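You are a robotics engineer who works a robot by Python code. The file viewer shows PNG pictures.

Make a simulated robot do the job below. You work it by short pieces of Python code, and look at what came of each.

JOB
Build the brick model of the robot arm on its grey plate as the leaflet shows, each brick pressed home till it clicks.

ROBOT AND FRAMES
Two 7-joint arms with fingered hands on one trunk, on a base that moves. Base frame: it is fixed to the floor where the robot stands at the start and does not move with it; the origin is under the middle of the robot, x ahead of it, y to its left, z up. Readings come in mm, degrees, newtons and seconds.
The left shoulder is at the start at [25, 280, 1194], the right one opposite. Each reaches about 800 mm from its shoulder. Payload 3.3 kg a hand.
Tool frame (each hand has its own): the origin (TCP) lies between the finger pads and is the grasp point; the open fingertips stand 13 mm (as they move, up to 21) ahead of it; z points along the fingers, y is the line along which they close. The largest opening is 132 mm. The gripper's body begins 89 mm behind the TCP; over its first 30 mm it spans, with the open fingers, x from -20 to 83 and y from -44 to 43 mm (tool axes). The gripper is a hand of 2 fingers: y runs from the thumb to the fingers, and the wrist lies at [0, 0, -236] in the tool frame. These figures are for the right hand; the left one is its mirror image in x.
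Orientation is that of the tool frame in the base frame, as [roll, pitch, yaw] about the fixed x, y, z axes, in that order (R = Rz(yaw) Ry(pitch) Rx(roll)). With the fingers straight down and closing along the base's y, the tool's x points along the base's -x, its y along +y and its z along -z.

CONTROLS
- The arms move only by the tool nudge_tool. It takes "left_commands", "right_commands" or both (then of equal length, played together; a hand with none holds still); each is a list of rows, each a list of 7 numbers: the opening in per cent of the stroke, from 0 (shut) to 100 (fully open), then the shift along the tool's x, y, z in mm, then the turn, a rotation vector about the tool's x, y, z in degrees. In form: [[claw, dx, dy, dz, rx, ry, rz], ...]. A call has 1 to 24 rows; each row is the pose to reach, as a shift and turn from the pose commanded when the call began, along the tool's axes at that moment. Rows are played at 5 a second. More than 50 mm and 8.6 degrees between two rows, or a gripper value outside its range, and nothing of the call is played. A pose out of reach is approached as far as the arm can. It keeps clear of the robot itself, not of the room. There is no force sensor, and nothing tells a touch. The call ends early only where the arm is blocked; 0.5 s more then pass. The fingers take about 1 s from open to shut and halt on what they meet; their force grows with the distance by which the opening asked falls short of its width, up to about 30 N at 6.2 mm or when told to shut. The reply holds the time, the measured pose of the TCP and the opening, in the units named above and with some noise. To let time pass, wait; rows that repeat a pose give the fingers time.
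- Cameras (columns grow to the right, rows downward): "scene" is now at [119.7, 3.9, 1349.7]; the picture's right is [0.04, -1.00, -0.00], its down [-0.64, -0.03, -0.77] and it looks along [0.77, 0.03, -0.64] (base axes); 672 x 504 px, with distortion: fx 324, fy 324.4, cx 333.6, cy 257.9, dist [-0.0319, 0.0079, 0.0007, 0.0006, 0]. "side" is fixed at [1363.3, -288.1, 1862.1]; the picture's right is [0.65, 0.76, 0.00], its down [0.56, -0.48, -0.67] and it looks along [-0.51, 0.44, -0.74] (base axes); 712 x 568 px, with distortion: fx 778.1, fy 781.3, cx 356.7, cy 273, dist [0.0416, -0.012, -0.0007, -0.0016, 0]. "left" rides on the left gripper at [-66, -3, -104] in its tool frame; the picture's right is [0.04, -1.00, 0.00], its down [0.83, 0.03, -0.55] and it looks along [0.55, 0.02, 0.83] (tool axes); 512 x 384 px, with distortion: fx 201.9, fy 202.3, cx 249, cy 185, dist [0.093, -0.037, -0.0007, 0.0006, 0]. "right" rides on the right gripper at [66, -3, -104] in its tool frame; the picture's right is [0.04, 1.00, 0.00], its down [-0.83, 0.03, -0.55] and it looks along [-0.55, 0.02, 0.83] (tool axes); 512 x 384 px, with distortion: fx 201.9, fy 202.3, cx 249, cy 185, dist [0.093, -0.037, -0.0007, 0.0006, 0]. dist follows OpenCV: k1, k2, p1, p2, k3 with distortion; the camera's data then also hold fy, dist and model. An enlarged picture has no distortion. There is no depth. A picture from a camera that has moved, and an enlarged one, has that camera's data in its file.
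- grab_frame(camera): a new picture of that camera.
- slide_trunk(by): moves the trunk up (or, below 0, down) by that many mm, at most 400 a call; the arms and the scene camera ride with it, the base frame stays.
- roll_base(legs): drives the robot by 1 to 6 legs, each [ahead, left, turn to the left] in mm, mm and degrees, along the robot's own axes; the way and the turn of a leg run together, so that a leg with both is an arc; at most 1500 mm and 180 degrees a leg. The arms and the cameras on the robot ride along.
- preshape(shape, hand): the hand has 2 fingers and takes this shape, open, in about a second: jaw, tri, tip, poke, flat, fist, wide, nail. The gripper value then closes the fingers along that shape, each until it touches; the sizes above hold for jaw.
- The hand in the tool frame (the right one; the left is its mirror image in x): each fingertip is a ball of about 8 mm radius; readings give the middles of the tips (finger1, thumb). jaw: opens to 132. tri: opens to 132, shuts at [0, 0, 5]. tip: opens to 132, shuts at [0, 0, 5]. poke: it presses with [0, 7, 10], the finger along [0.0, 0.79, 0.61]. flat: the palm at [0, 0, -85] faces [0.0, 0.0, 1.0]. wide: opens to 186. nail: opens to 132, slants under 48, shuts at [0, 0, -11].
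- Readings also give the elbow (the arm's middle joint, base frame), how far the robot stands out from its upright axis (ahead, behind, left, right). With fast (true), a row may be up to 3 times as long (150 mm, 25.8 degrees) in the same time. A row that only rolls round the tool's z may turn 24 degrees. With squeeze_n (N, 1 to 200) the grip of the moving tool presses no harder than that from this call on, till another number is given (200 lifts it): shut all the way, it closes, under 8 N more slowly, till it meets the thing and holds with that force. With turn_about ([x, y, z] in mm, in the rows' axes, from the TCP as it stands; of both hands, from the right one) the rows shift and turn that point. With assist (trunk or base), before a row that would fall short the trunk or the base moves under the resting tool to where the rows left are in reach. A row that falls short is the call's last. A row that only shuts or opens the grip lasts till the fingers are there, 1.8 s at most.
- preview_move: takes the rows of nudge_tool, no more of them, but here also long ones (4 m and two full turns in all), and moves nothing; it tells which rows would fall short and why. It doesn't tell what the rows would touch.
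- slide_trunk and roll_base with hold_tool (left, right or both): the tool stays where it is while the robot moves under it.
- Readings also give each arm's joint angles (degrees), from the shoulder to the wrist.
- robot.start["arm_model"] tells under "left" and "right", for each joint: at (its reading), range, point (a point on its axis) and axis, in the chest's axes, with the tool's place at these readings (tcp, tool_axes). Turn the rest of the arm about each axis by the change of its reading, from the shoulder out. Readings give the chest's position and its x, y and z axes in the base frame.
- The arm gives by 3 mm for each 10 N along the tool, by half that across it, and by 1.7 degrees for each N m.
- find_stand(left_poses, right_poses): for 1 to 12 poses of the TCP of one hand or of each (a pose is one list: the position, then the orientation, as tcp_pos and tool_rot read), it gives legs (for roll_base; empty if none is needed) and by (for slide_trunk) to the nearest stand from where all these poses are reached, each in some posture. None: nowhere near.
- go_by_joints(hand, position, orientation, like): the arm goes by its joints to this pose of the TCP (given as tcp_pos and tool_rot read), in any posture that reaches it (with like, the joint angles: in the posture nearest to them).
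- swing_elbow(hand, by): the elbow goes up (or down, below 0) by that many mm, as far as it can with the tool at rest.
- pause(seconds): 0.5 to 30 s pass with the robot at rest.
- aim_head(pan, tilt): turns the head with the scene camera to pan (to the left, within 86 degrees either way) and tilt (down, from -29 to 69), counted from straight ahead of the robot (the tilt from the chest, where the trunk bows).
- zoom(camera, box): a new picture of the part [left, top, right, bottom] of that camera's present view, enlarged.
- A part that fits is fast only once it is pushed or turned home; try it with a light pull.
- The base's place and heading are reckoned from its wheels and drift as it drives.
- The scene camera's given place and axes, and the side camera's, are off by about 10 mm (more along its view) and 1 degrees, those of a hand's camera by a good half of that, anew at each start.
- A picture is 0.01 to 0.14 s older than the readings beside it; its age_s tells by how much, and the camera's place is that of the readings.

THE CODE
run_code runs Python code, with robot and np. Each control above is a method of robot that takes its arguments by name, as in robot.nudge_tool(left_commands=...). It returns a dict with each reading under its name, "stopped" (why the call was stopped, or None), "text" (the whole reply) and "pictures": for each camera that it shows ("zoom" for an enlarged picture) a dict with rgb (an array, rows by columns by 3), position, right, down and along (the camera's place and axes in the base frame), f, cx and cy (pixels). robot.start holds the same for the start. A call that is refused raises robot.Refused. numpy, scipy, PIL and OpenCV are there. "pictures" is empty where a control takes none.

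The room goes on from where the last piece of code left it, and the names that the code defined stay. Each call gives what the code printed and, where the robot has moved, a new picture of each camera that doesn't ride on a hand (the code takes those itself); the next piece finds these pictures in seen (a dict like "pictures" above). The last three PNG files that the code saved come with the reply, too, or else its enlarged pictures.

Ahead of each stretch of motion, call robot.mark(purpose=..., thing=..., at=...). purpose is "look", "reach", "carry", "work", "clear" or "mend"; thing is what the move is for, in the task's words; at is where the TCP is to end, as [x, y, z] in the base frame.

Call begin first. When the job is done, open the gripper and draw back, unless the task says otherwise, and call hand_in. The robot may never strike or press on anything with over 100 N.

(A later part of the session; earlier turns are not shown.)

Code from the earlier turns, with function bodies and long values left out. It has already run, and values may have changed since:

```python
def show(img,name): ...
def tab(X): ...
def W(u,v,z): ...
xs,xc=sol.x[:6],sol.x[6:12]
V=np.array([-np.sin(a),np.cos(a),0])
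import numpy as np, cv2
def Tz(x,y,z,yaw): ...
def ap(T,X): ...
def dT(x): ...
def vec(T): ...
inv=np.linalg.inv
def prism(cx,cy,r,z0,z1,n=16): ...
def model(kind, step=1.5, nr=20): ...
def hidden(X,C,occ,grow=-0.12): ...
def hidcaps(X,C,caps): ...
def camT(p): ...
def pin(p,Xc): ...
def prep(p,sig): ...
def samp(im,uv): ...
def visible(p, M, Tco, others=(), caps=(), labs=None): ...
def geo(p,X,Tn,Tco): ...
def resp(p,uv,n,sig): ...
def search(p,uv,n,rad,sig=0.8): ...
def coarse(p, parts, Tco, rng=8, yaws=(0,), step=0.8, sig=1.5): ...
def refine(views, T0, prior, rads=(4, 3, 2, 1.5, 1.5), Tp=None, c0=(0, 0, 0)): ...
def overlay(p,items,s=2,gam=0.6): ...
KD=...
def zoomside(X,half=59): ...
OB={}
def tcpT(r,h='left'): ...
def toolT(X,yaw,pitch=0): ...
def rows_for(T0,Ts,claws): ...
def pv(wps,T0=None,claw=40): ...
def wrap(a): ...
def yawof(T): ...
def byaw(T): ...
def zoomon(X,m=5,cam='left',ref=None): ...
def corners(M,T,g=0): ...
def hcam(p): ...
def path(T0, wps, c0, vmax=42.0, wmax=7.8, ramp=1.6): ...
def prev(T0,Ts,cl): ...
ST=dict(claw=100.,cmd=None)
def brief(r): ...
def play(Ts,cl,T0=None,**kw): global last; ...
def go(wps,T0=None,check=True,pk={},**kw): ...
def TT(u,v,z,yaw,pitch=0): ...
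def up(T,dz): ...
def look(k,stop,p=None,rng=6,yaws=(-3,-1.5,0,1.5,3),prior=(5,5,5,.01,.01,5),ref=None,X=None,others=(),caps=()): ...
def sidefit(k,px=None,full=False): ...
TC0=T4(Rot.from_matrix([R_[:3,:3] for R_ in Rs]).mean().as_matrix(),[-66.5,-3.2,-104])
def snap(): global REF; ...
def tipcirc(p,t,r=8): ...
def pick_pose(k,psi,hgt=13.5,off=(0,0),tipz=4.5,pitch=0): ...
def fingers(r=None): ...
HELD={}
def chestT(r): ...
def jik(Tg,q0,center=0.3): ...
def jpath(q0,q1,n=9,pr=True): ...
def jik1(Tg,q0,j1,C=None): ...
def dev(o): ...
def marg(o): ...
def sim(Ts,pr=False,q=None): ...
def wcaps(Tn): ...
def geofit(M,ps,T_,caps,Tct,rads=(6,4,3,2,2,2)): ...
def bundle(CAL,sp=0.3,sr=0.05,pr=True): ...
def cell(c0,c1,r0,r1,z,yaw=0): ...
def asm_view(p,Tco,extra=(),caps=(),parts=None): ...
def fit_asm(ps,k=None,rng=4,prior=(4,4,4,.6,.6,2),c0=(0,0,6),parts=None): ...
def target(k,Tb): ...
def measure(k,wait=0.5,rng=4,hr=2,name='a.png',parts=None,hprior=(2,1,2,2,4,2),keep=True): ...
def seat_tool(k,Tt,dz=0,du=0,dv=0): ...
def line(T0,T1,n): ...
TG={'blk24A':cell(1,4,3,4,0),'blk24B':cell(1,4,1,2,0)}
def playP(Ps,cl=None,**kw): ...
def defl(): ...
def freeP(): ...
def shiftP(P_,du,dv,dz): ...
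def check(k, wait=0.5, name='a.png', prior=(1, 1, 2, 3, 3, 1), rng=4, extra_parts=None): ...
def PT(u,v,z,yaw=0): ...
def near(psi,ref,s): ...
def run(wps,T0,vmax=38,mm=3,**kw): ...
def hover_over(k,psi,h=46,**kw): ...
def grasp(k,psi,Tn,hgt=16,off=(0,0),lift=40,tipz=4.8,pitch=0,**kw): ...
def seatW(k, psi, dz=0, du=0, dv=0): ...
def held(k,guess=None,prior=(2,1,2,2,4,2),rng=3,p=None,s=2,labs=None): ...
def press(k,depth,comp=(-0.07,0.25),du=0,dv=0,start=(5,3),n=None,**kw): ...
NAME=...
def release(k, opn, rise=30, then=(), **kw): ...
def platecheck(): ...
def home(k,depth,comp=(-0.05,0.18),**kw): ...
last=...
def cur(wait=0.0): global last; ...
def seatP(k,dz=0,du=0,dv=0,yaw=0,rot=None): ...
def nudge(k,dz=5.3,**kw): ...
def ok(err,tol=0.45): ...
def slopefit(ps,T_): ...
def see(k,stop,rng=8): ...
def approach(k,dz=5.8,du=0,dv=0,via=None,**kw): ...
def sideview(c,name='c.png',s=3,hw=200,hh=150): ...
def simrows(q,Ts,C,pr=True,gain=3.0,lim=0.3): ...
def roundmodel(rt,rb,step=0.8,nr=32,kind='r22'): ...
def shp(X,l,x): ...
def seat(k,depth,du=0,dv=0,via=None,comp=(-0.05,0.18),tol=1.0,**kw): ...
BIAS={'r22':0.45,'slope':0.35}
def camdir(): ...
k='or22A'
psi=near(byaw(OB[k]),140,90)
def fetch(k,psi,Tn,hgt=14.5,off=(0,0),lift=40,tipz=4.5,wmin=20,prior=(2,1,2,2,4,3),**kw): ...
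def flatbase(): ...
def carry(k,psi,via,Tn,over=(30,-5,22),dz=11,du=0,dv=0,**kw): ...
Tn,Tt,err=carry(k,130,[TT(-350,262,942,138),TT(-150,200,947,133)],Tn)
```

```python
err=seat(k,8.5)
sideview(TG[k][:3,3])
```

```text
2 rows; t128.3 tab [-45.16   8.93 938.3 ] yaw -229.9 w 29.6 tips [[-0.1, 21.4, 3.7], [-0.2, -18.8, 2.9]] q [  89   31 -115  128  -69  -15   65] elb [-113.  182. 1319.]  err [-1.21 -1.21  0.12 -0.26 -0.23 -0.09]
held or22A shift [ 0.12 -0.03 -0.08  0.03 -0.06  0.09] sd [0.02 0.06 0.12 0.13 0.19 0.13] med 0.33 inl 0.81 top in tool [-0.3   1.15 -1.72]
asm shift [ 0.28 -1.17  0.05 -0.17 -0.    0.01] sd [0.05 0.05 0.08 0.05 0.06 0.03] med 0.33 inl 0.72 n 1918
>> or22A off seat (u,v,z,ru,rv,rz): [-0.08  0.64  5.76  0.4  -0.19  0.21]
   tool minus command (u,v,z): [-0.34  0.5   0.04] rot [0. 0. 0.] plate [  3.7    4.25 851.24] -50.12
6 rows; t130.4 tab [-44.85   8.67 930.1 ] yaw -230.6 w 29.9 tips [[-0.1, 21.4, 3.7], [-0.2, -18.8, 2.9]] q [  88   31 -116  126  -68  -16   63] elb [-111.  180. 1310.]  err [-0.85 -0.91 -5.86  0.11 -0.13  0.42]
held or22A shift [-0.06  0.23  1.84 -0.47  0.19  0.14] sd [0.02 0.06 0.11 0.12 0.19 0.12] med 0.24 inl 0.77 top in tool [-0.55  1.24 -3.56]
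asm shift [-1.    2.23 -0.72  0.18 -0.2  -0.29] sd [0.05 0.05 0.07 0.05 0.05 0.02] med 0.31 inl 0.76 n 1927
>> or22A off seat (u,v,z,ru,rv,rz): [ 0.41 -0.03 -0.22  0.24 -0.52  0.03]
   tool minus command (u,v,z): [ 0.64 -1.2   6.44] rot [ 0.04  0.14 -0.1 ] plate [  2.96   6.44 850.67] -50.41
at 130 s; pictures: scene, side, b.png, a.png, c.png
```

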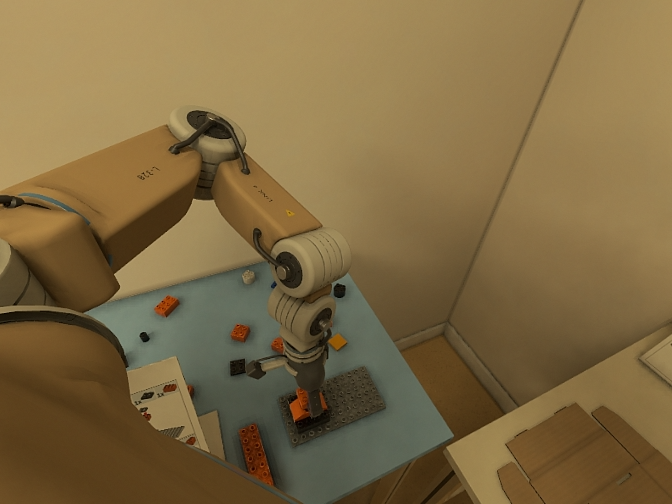

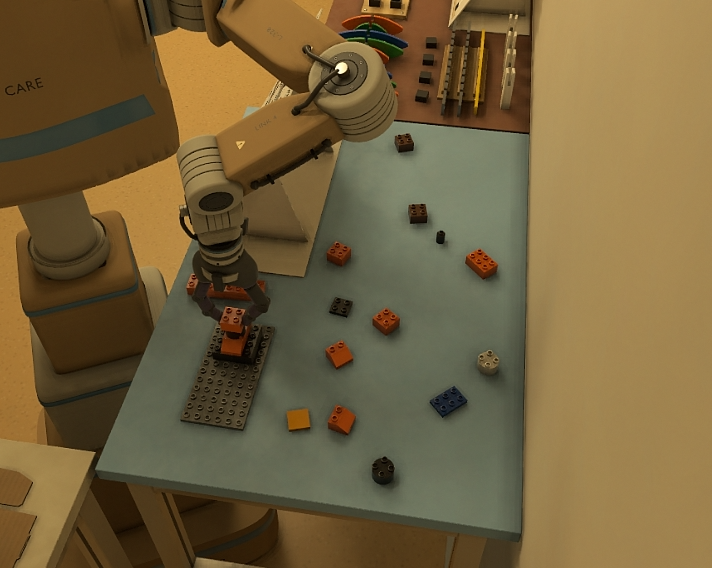

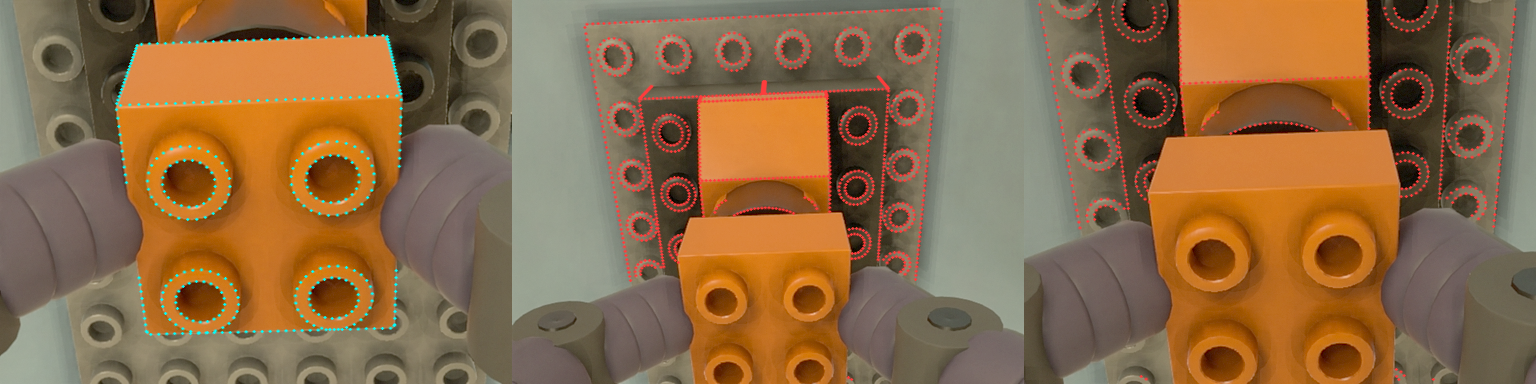

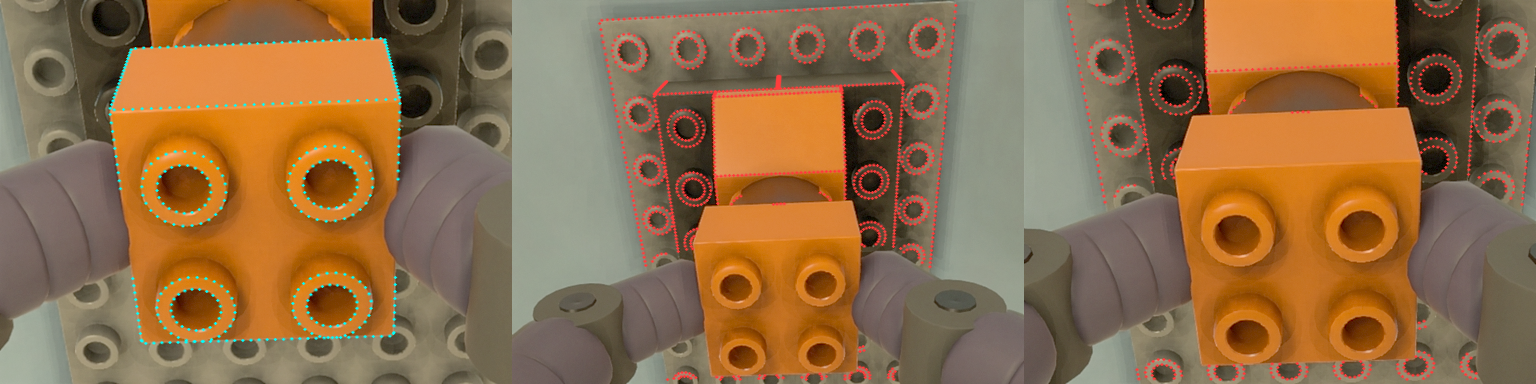

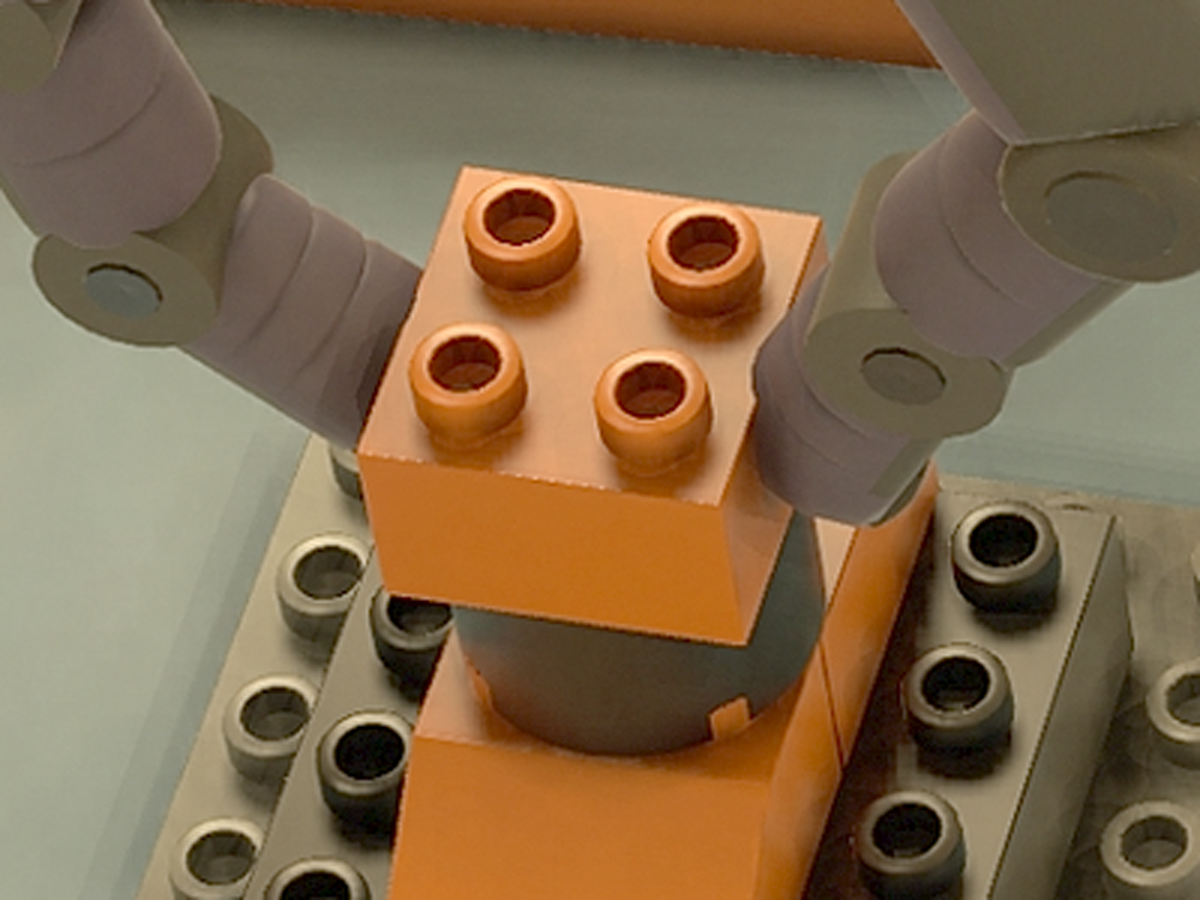

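```python
release(k,34,rise=30,then=[(TT(-55,55,960,134),38)])
k='or23'; psi=near(byaw(OB[k]),175,180); sg=np.sign(np.cos(np.radians(psi-byaw(OB[k])))); print(psi,sg,tab(OB[k][:3,3]))
robot.mark(purpose="reach",thing=NAME['b23'],at=[float(x) for x in pick_pose(k,psi,off=(8*sg,0))[:3,3]])
r=run([(TT(-140,215,942,152),38),(hover_over(k,psi,hgt=14,off=(8*sg,0)),38)],ST['cmd'])
Tn=see(k,15)
```

```text
release plan [ 74.  54.  30.  14.  14.  98. 106.] None
8 rows; t133.1 tab [-56.2   54.32 960.4 ] yaw -226.1 w 50.2 tips [[-0.3, 33.0, 5.2], [-0.1, -32.7, 4.1]] q [  94   42 -116  130  -70  -12   60] elb [-159.  209. 1340.]  err [-1.24  0.61 -0.4  -0.2  -0.1   0.1 ]
175.29576647322662 1.0 [-281.55  382.09  850.  ]
plan 13 rows, margins [ 74.  60.  24.  15.  15. 103. 113.] res 0.1 elbow 1319.0 end [  89.   86. -123.   71.  -58.   10.    5.] None
13 rows; t136.8 tab [-288.2   373.96  913.8 ] yaw -184.5 w 50.3 tips [[-0.3, 33.0, 5.2], [-0.1, -32.7, 4.1]] q [  85   86 -117   72  -59    9    4] elb [-382.  221. 1320.]  err [-2.45  1.09  0.7  -0.1  -0.2  -0.2 ]
pose err [-0.15  1.08 -0.21 -0.08 -0.18 -0.08]
or23 at [-281.41  380.75  849.77] yaw 175.22 moved [-0.93 -0.98 -0.23] med 0.33 inl 0.76
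at 137 s; pictures: scene, side, c.png
```

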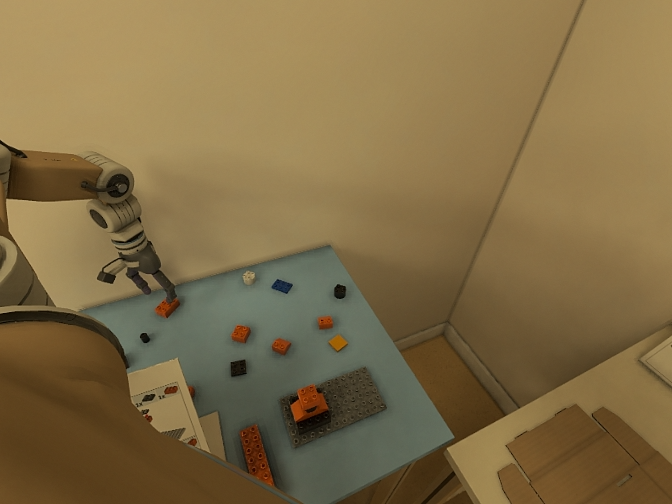

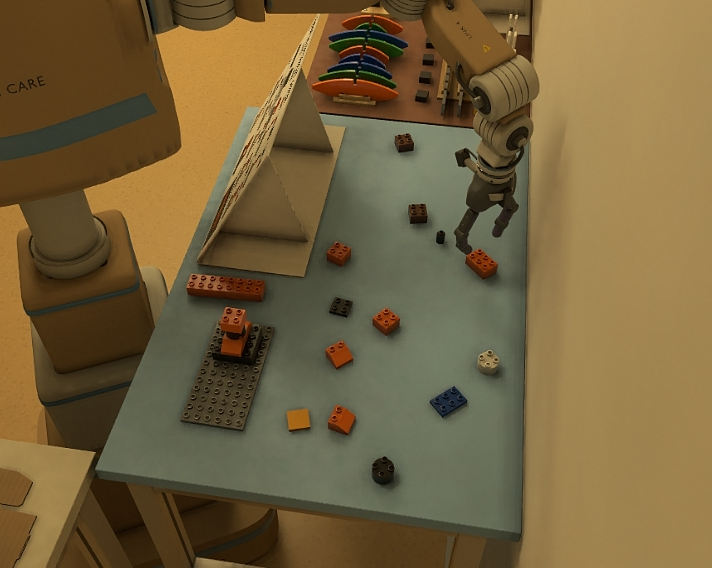

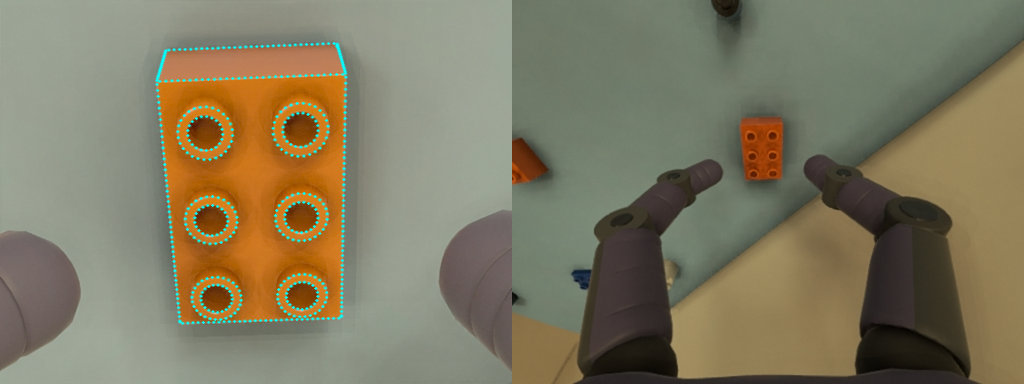

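```python
OB['base']=Tz(*W(3.3,5.7,850.7),-50.35)
Tn=fetch(k,near(byaw(OB[k]),175,180),Tn,off=(8*sg,0))
Tn,Tt,err=carry(k,130,[TT(-215,305,942,163),TT(-115,165,966,143)],Tn,over=(27,-8,45))
```

```text
grasp plan [ 86.  61.  26.  64.  26. 101. 163.] None
10 rows; t141.2 tab [-288.68  373.71  909.2 ] yaw -184.5 w 28.4 tips [[-0.4, 21.0, 4.0], [0.3, -19.8, 4.6]] q [  82   86 -116   71  -57   10    5] elb [-378.  222. 1318.]  err [-2.11 -0.1  -0.43 -0.1  -0.2  -0.28]
held or23 shift [-0.41  0.36  1.87 -0.31  0.26 -0.4 ] sd [0.06 0.02 0.09 0.17 0.11 0.08] med 0.25 inl 0.86 top in tool [ 8.41  0.36 -2.07]
plan 14 rows, margins [ 77.  54.  32.  13.   8. 103. 104.] res 0.0 elbow 1317.0 end [  91.   31. -111.  130.  -73.  -12.   68.] None
14 rows; t145.0 tab [-47.72   5.47 960.2 ] yaw -230.2 w 28.4 tips [[-0.4, 21.0, 4.0], [-0.1, -20.5, 2.9]] q [  93   31 -114  133  -71  -12   70] elb [-111.  183. 1334.]  err [-2.59  1.31  1.88  0.01 -0.04  0.25]
held or23 shift [-0.12  0.17  0.31 -0.05 -0.18  0.02] sd [0.07 0.02 0.11 0.21 0.12 0.09] med 0.25 inl 0.76 top in tool [ 8.53  0.54 -2.38]
asm shift [ 0.77  0.96  0.93 -0.24  0.09 -0.07] sd [0.04 0.04 0.08 0.03 0.03 0.02] med 0.30 inl 0.81 n 2332
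>> or23 off seat (u,v,z,ru,rv,rz): [-2.83 -1.81  9.54  0.29  0.07 -0.09]
at 146 s; pictures: scene, side, b.png, a.png
```

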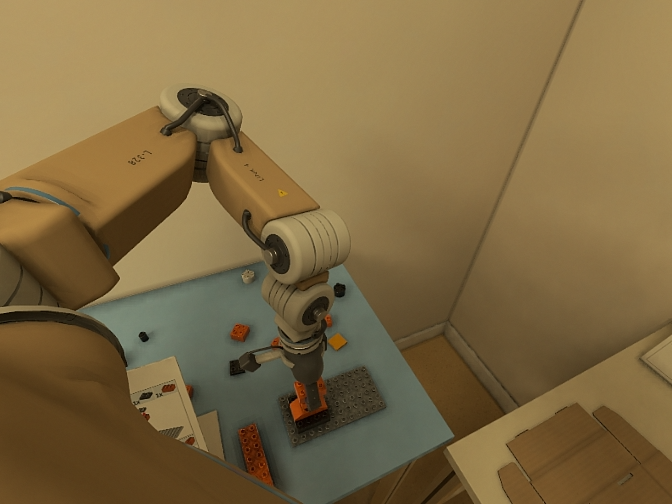

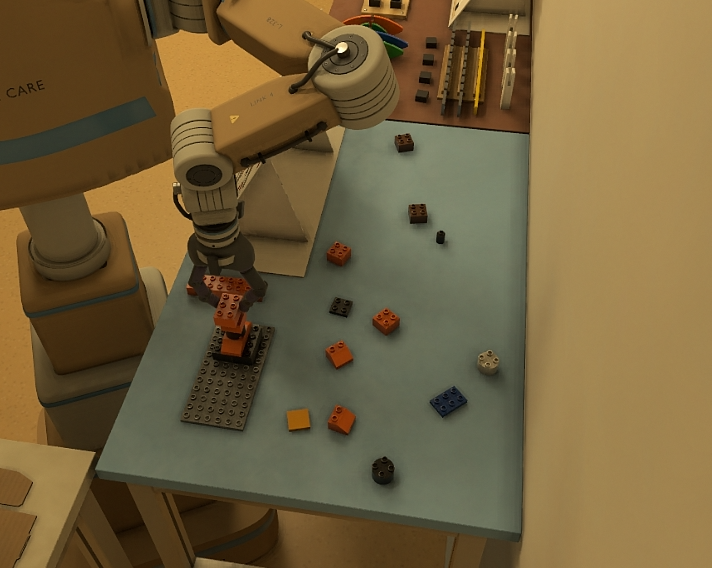

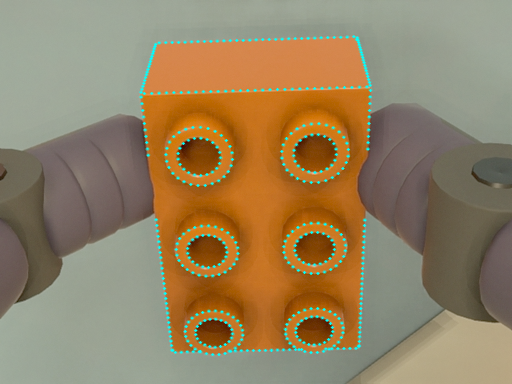

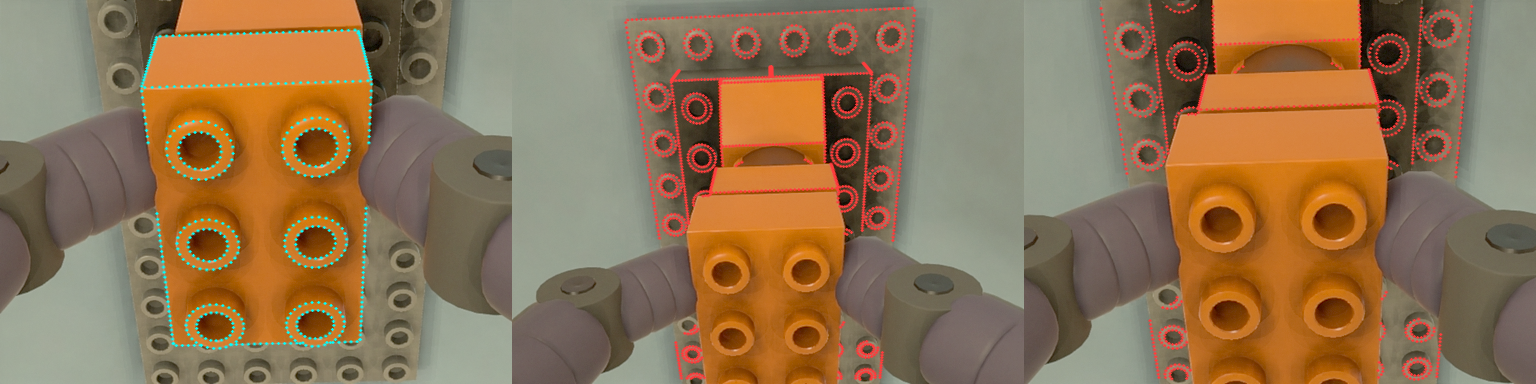

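```python
err=seat(k,8.5)
sideview(TG[k][:3,3])
```

```text
2 rows; t146.2 tab [-43.59   6.15 957.3 ] yaw -230.2 w 28.4 tips [[-0.4, 21.0, 4.0], [-0.1, -20.5, 2.9]] q [  93   31 -114  131  -71  -13   69] elb [-111.  183. 1331.]  err [ 0.56  1.76  0.19  0.01 -0.05  0.06]
held or23 shift [-0.03  0.03 -0.03  0.1  -0.02 -0.05] sd [0.06 0.02 0.1  0.19 0.12 0.09] med 0.24 inl 0.76 top in tool [ 8.55  0.56 -2.34]
asm shift [ 1.19  1.35 -0.64  0.01  0.02  0.05] sd [0.04 0.04 0.08 0.03 0.03 0.02] med 0.29 inl 0.80 n 2387
>> or23 off seat (u,v,z,ru,rv,rz): [ 0.1  -0.26  5.69  0.19  0.05 -0.15]
   tool minus command (u,v,z): [-0.18 -0.2  -0.09] rot [ 0.   -0.04 -0.02] plate [  5.13   7.63 850.9 ] -50.37
6 rows; t148.1 tab [-45.15   8.01 949.7 ] yaw -230.2 w 29.1 tips [[-0.4, 21.0, 4.0], [-0.4, -18.4, 3.0]] q [  92   31 -116  130  -69  -14   67] elb [-109.  180. 1330.]  err [-1.85  2.59 -7.12 -0.1   0.03  0.1 ]
held or23 shift [ 0.45  0.3   1.73 -0.13  0.14  0.13] sd [0.07 0.02 0.11 0.18 0.12 0.09] med 0.30 inl 0.78 top in tool [ 8.1   0.87 -4.07]
asm shift [-0.57 -1.51 -0.08  0.   -0.26 -0.14] sd [0.04 0.04 0.08 0.04 0.03 0.02] med 0.29 inl 0.80 n 2347
>> or23 off seat (u,v,z,ru,rv,rz): [ 0.19  0.06 -0.17  0.23  0.07  0.02]
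   tool minus command (u,v,z): [ 0.75 -0.96  6.62] rot [-0.08  0.16  0.04] plate [  4.92   6.03 851.02] -50.50
at 148 s; pictures: scene, side, b.png, a.png, c.png
```

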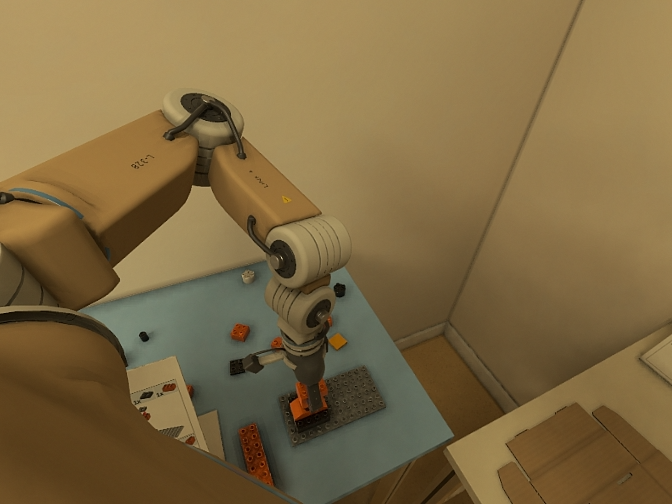

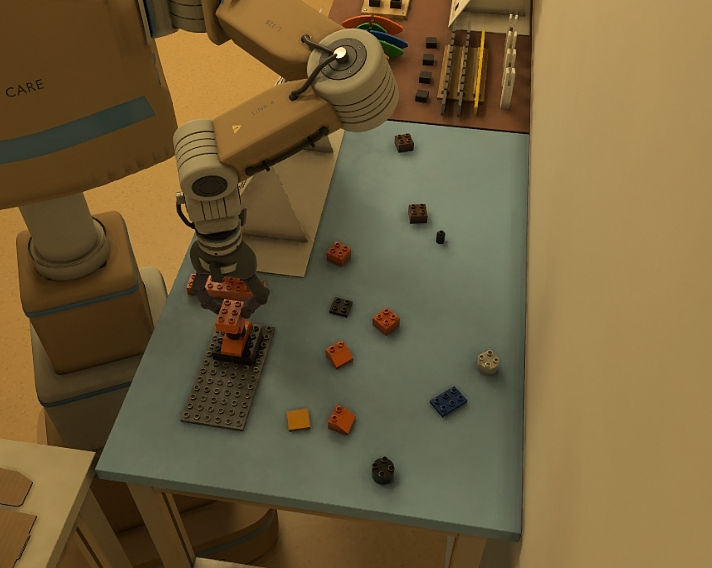

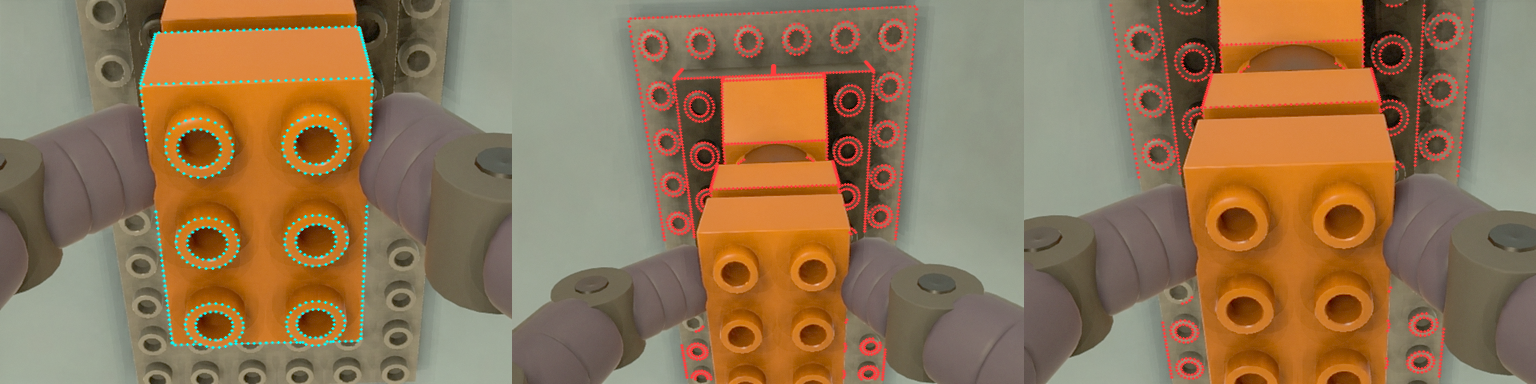

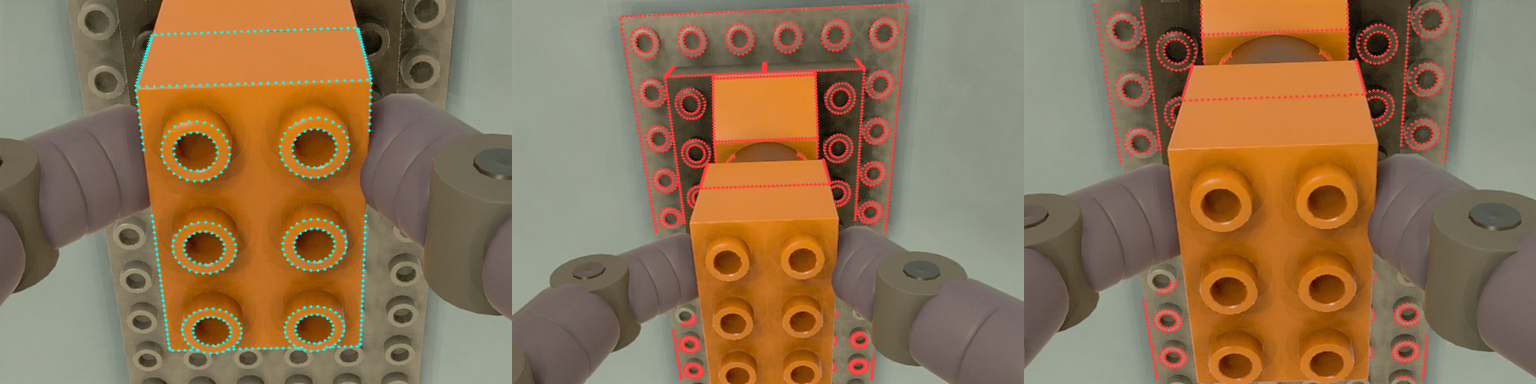

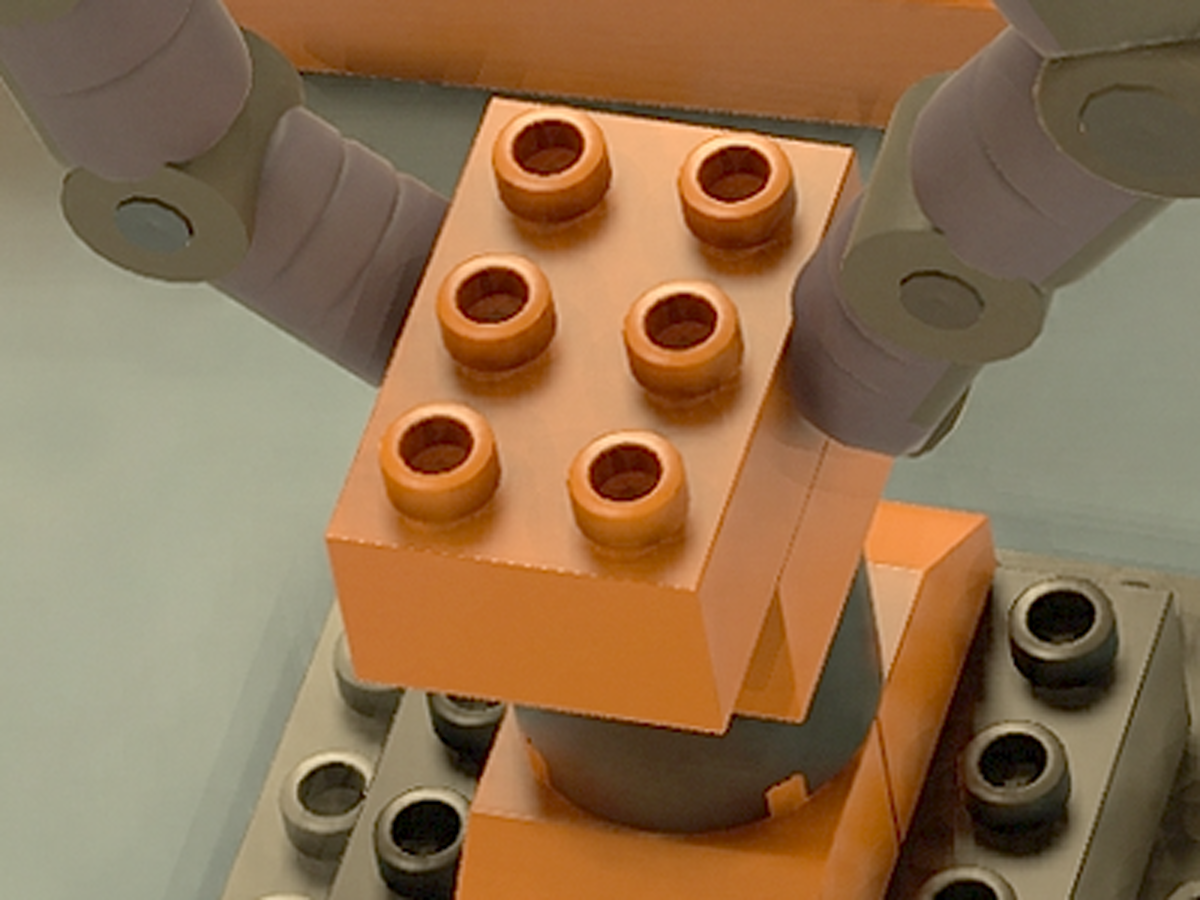

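```python
release(k,40,rise=32,then=[(TT(-70,60,978,128),60)])
k='blkpl'; psi=near(byaw(OB[k]),121,90); print(psi,tab(OB[k][:3,3]))
robot.mark(purpose="reach",thing=NAME['p22'],at=[float(x) for x in OB[k][:3,3]+[0,0,10]])
last=robot.preshape(shape='nail',hand='left'); print(brief(last)); ST['claw']=100.
r=run([(TT(-125,135,945,124),55),(toolT(OB[k][:3,3]+[0,0,52],psi),32)],ST['cmd'])
Tn=see(k,16)
def handview(name='b.png',dz=0,s=2,hw=330,hh=260):
    Tn=camT(REF)@inv(TC0); Xs=Tn[:3,3]-np.array([4,0,0])-3.5*V+[0,0,dz]; p=zoomside(Xs); u,v=pin(p,ap(inv(camT(p)@dT(xs)),[Xs]))[0].astype(int)
    show(overlay(dict(p,rgb=p['rgb'][max(0,v-hh):v+hh,max(0,u-hw):u+hw]),[],s=s),name)
handview()
p=zoomon(ap(Tn,[[0,50,5],[0,-50,5]]),ref=REF); show(overlay(p,[(tipcirc(p,t),(255,0,0)) for t in last['left_fingertips']]),'a.png')
```

```text
release plan [ 70.  54.  28.   9.  14. 101. 102.] None
8 rows; t151.1 tab [-71.96  60.04 979.3 ] yaw -231.7 w 78.7 tips [[0.0, 46.4, 4.8], [0.2, -47.4, 5.2]] q [  98   45 -115  136  -72  -10   57] elb [-172.  214. 1349.]  err [-1.96  0.05 -1.3   0.1  -0.4  -0.3 ]
121.41671394897193 [-150.86  156.59  849.  ]
t152.0 tab [-71.42  59.45 977.9 ] yaw -232.2 w 128.6 tips [[0.1, 74.6, 6.3], [0.3, -73.1, 5.7]] q [  98   45 -115  136  -72  -10   57] elb [-174.  215. 1352.] 
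plan 6 rows, margins [ 71.  71.  23.   9.  12.  96. 118.] res 0.1 elbow 1310.0 end [  88.   71. -124.  123.  -59.  -19.    9.] None
6 rows; t153.7 tab [-153.86  156.59  900.6 ] yaw -238.4 w 61.3 tips [[-0.7, 31.3, -8.1], [0.5, -43.1, 3.2]] q [  87   71 -123  123  -59  -20    9] elb [-309.  235. 1314.]  err [-2.97  0.48  0.4   0.3  -0.4  -0.18]
pose err [-2.5  -0.95 -1.36  0.22 -0.19 -0.26]
blkpl at [-151.18  154.83  849.39] yaw 31.50 moved [-1.55 -0.9   0.39] med 0.28 inl 0.72
at 154 s; pictures: scene, side, c.png, b.png, a.png
```

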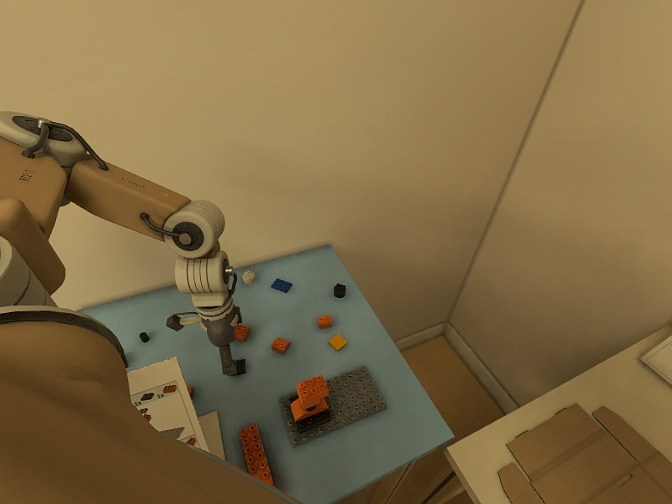

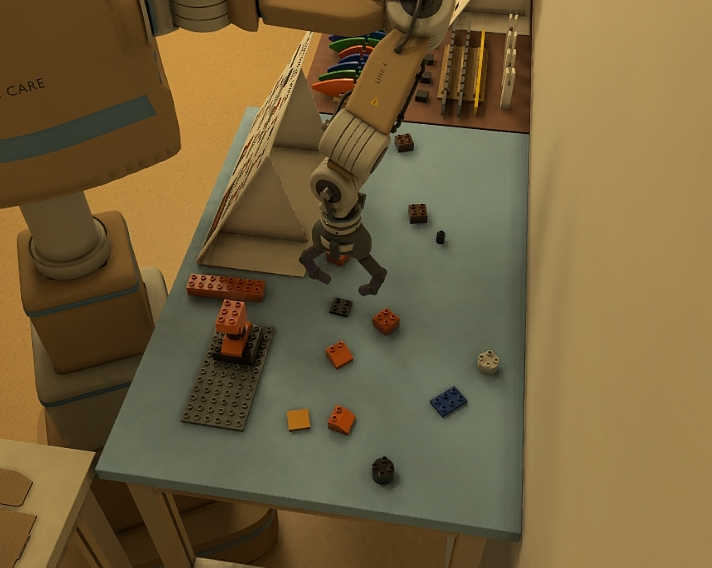

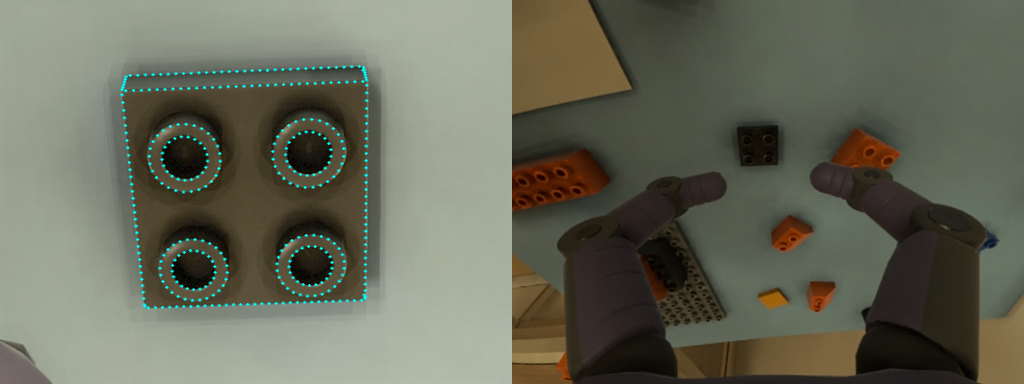

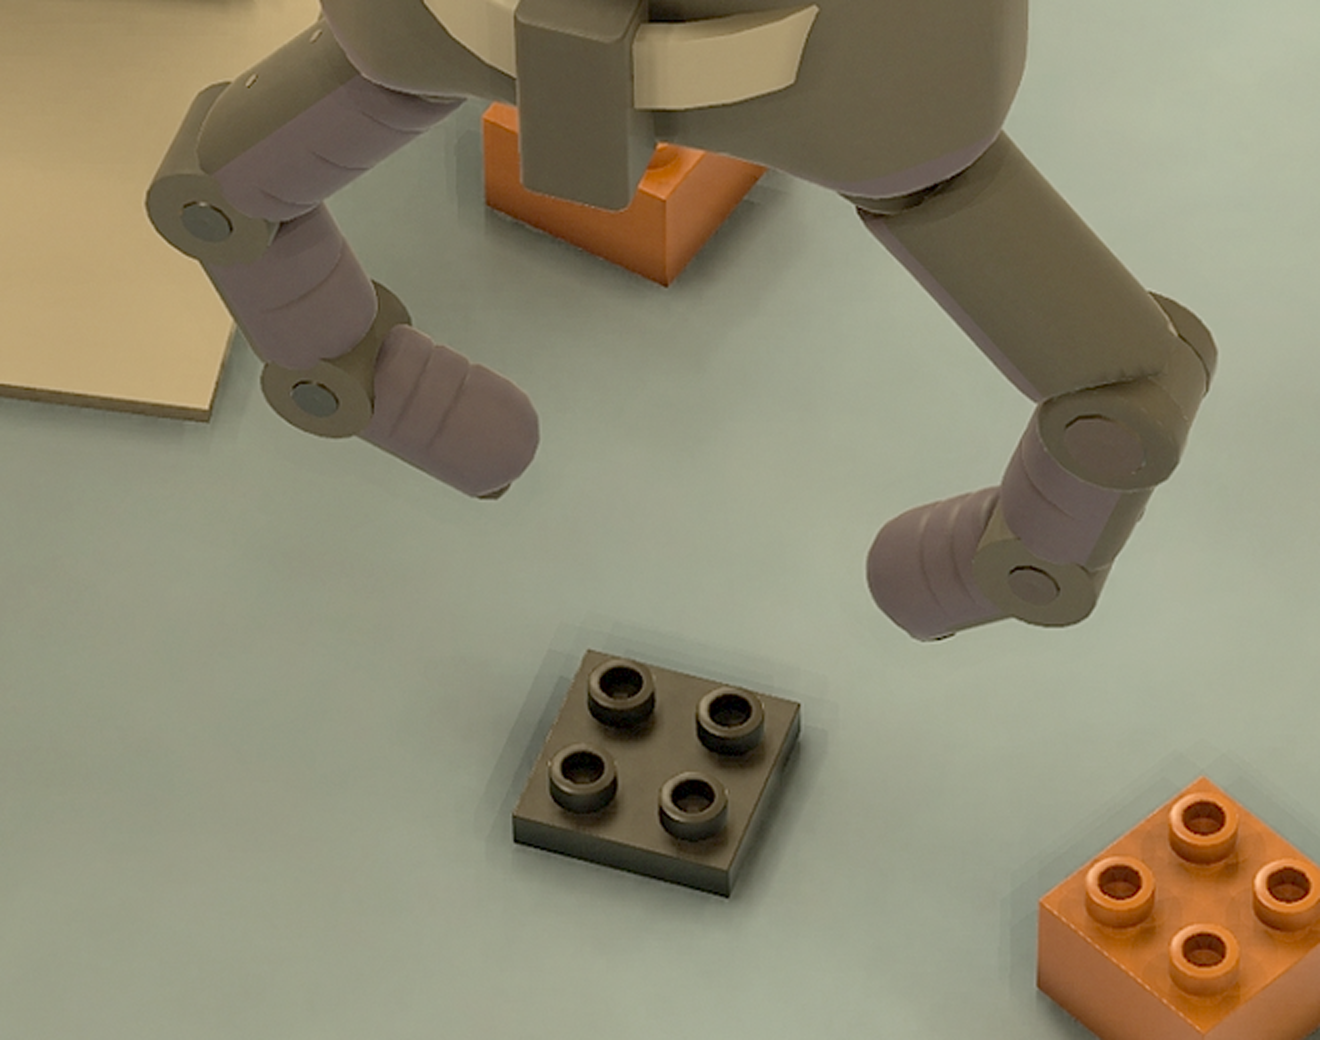

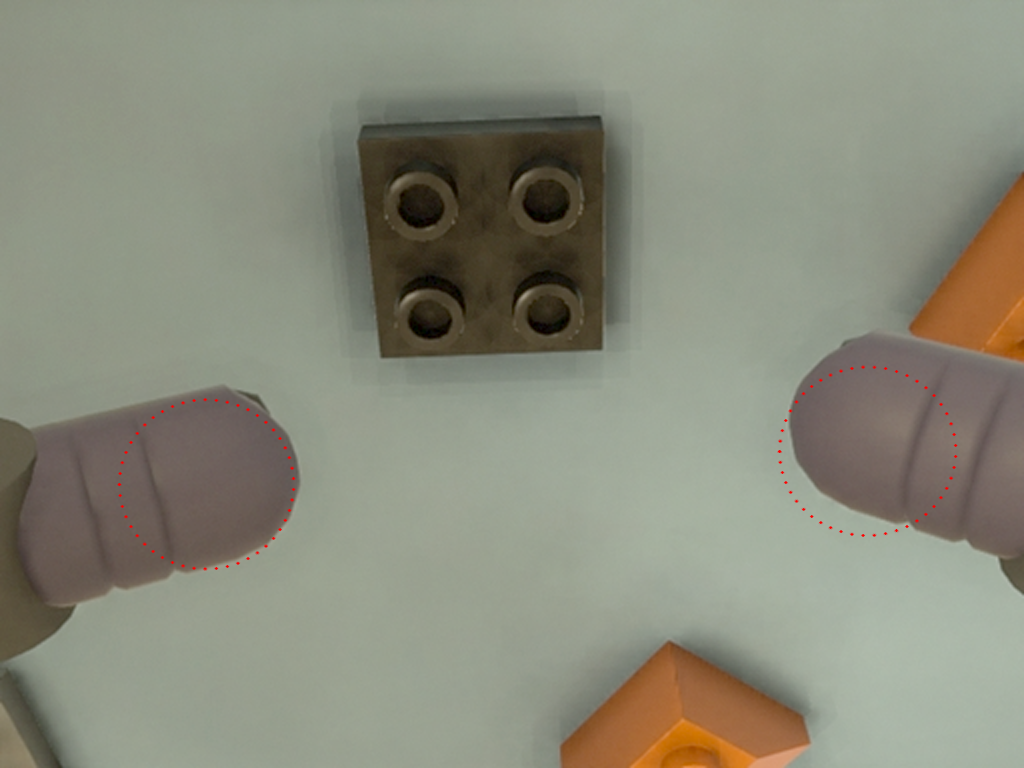

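```python
print(brief(last))
last=robot.pause(seconds=0.6); print(brief(last)); Tn=snap()
handview(dz=8,s=3,hw=240,hh=150)
p=zoomon(ap(Tn,[[0,50,-5],[0,-50,-5]]),ref=REF); show(overlay(p,[(tipcirc(p,t),(255,0,0)) for t in last['left_fingertips']]),'a.png')
```

```text
t154.3 tab [-155.24  157.9   902.4 ] yaw -238.4 w 47.0 tips [[0.5, 28.5, -11.3], [0.8, -33.9, -9.1]] q [  88   71 -123  123  -59  -20   10] elb [-305.  233. 1314.] 
t154.9 tab [-155.16  157.84  902.4 ] yaw -238.4 w 41.4 tips [[-0.3, 29.4, -11.4], [0.3, -29.7, -11.2]] q [  88   71 -123  123  -59  -20   10] elb [-305.  233. 1314.]
at 155 s; pictures: scene, side, b.png, a.png
```

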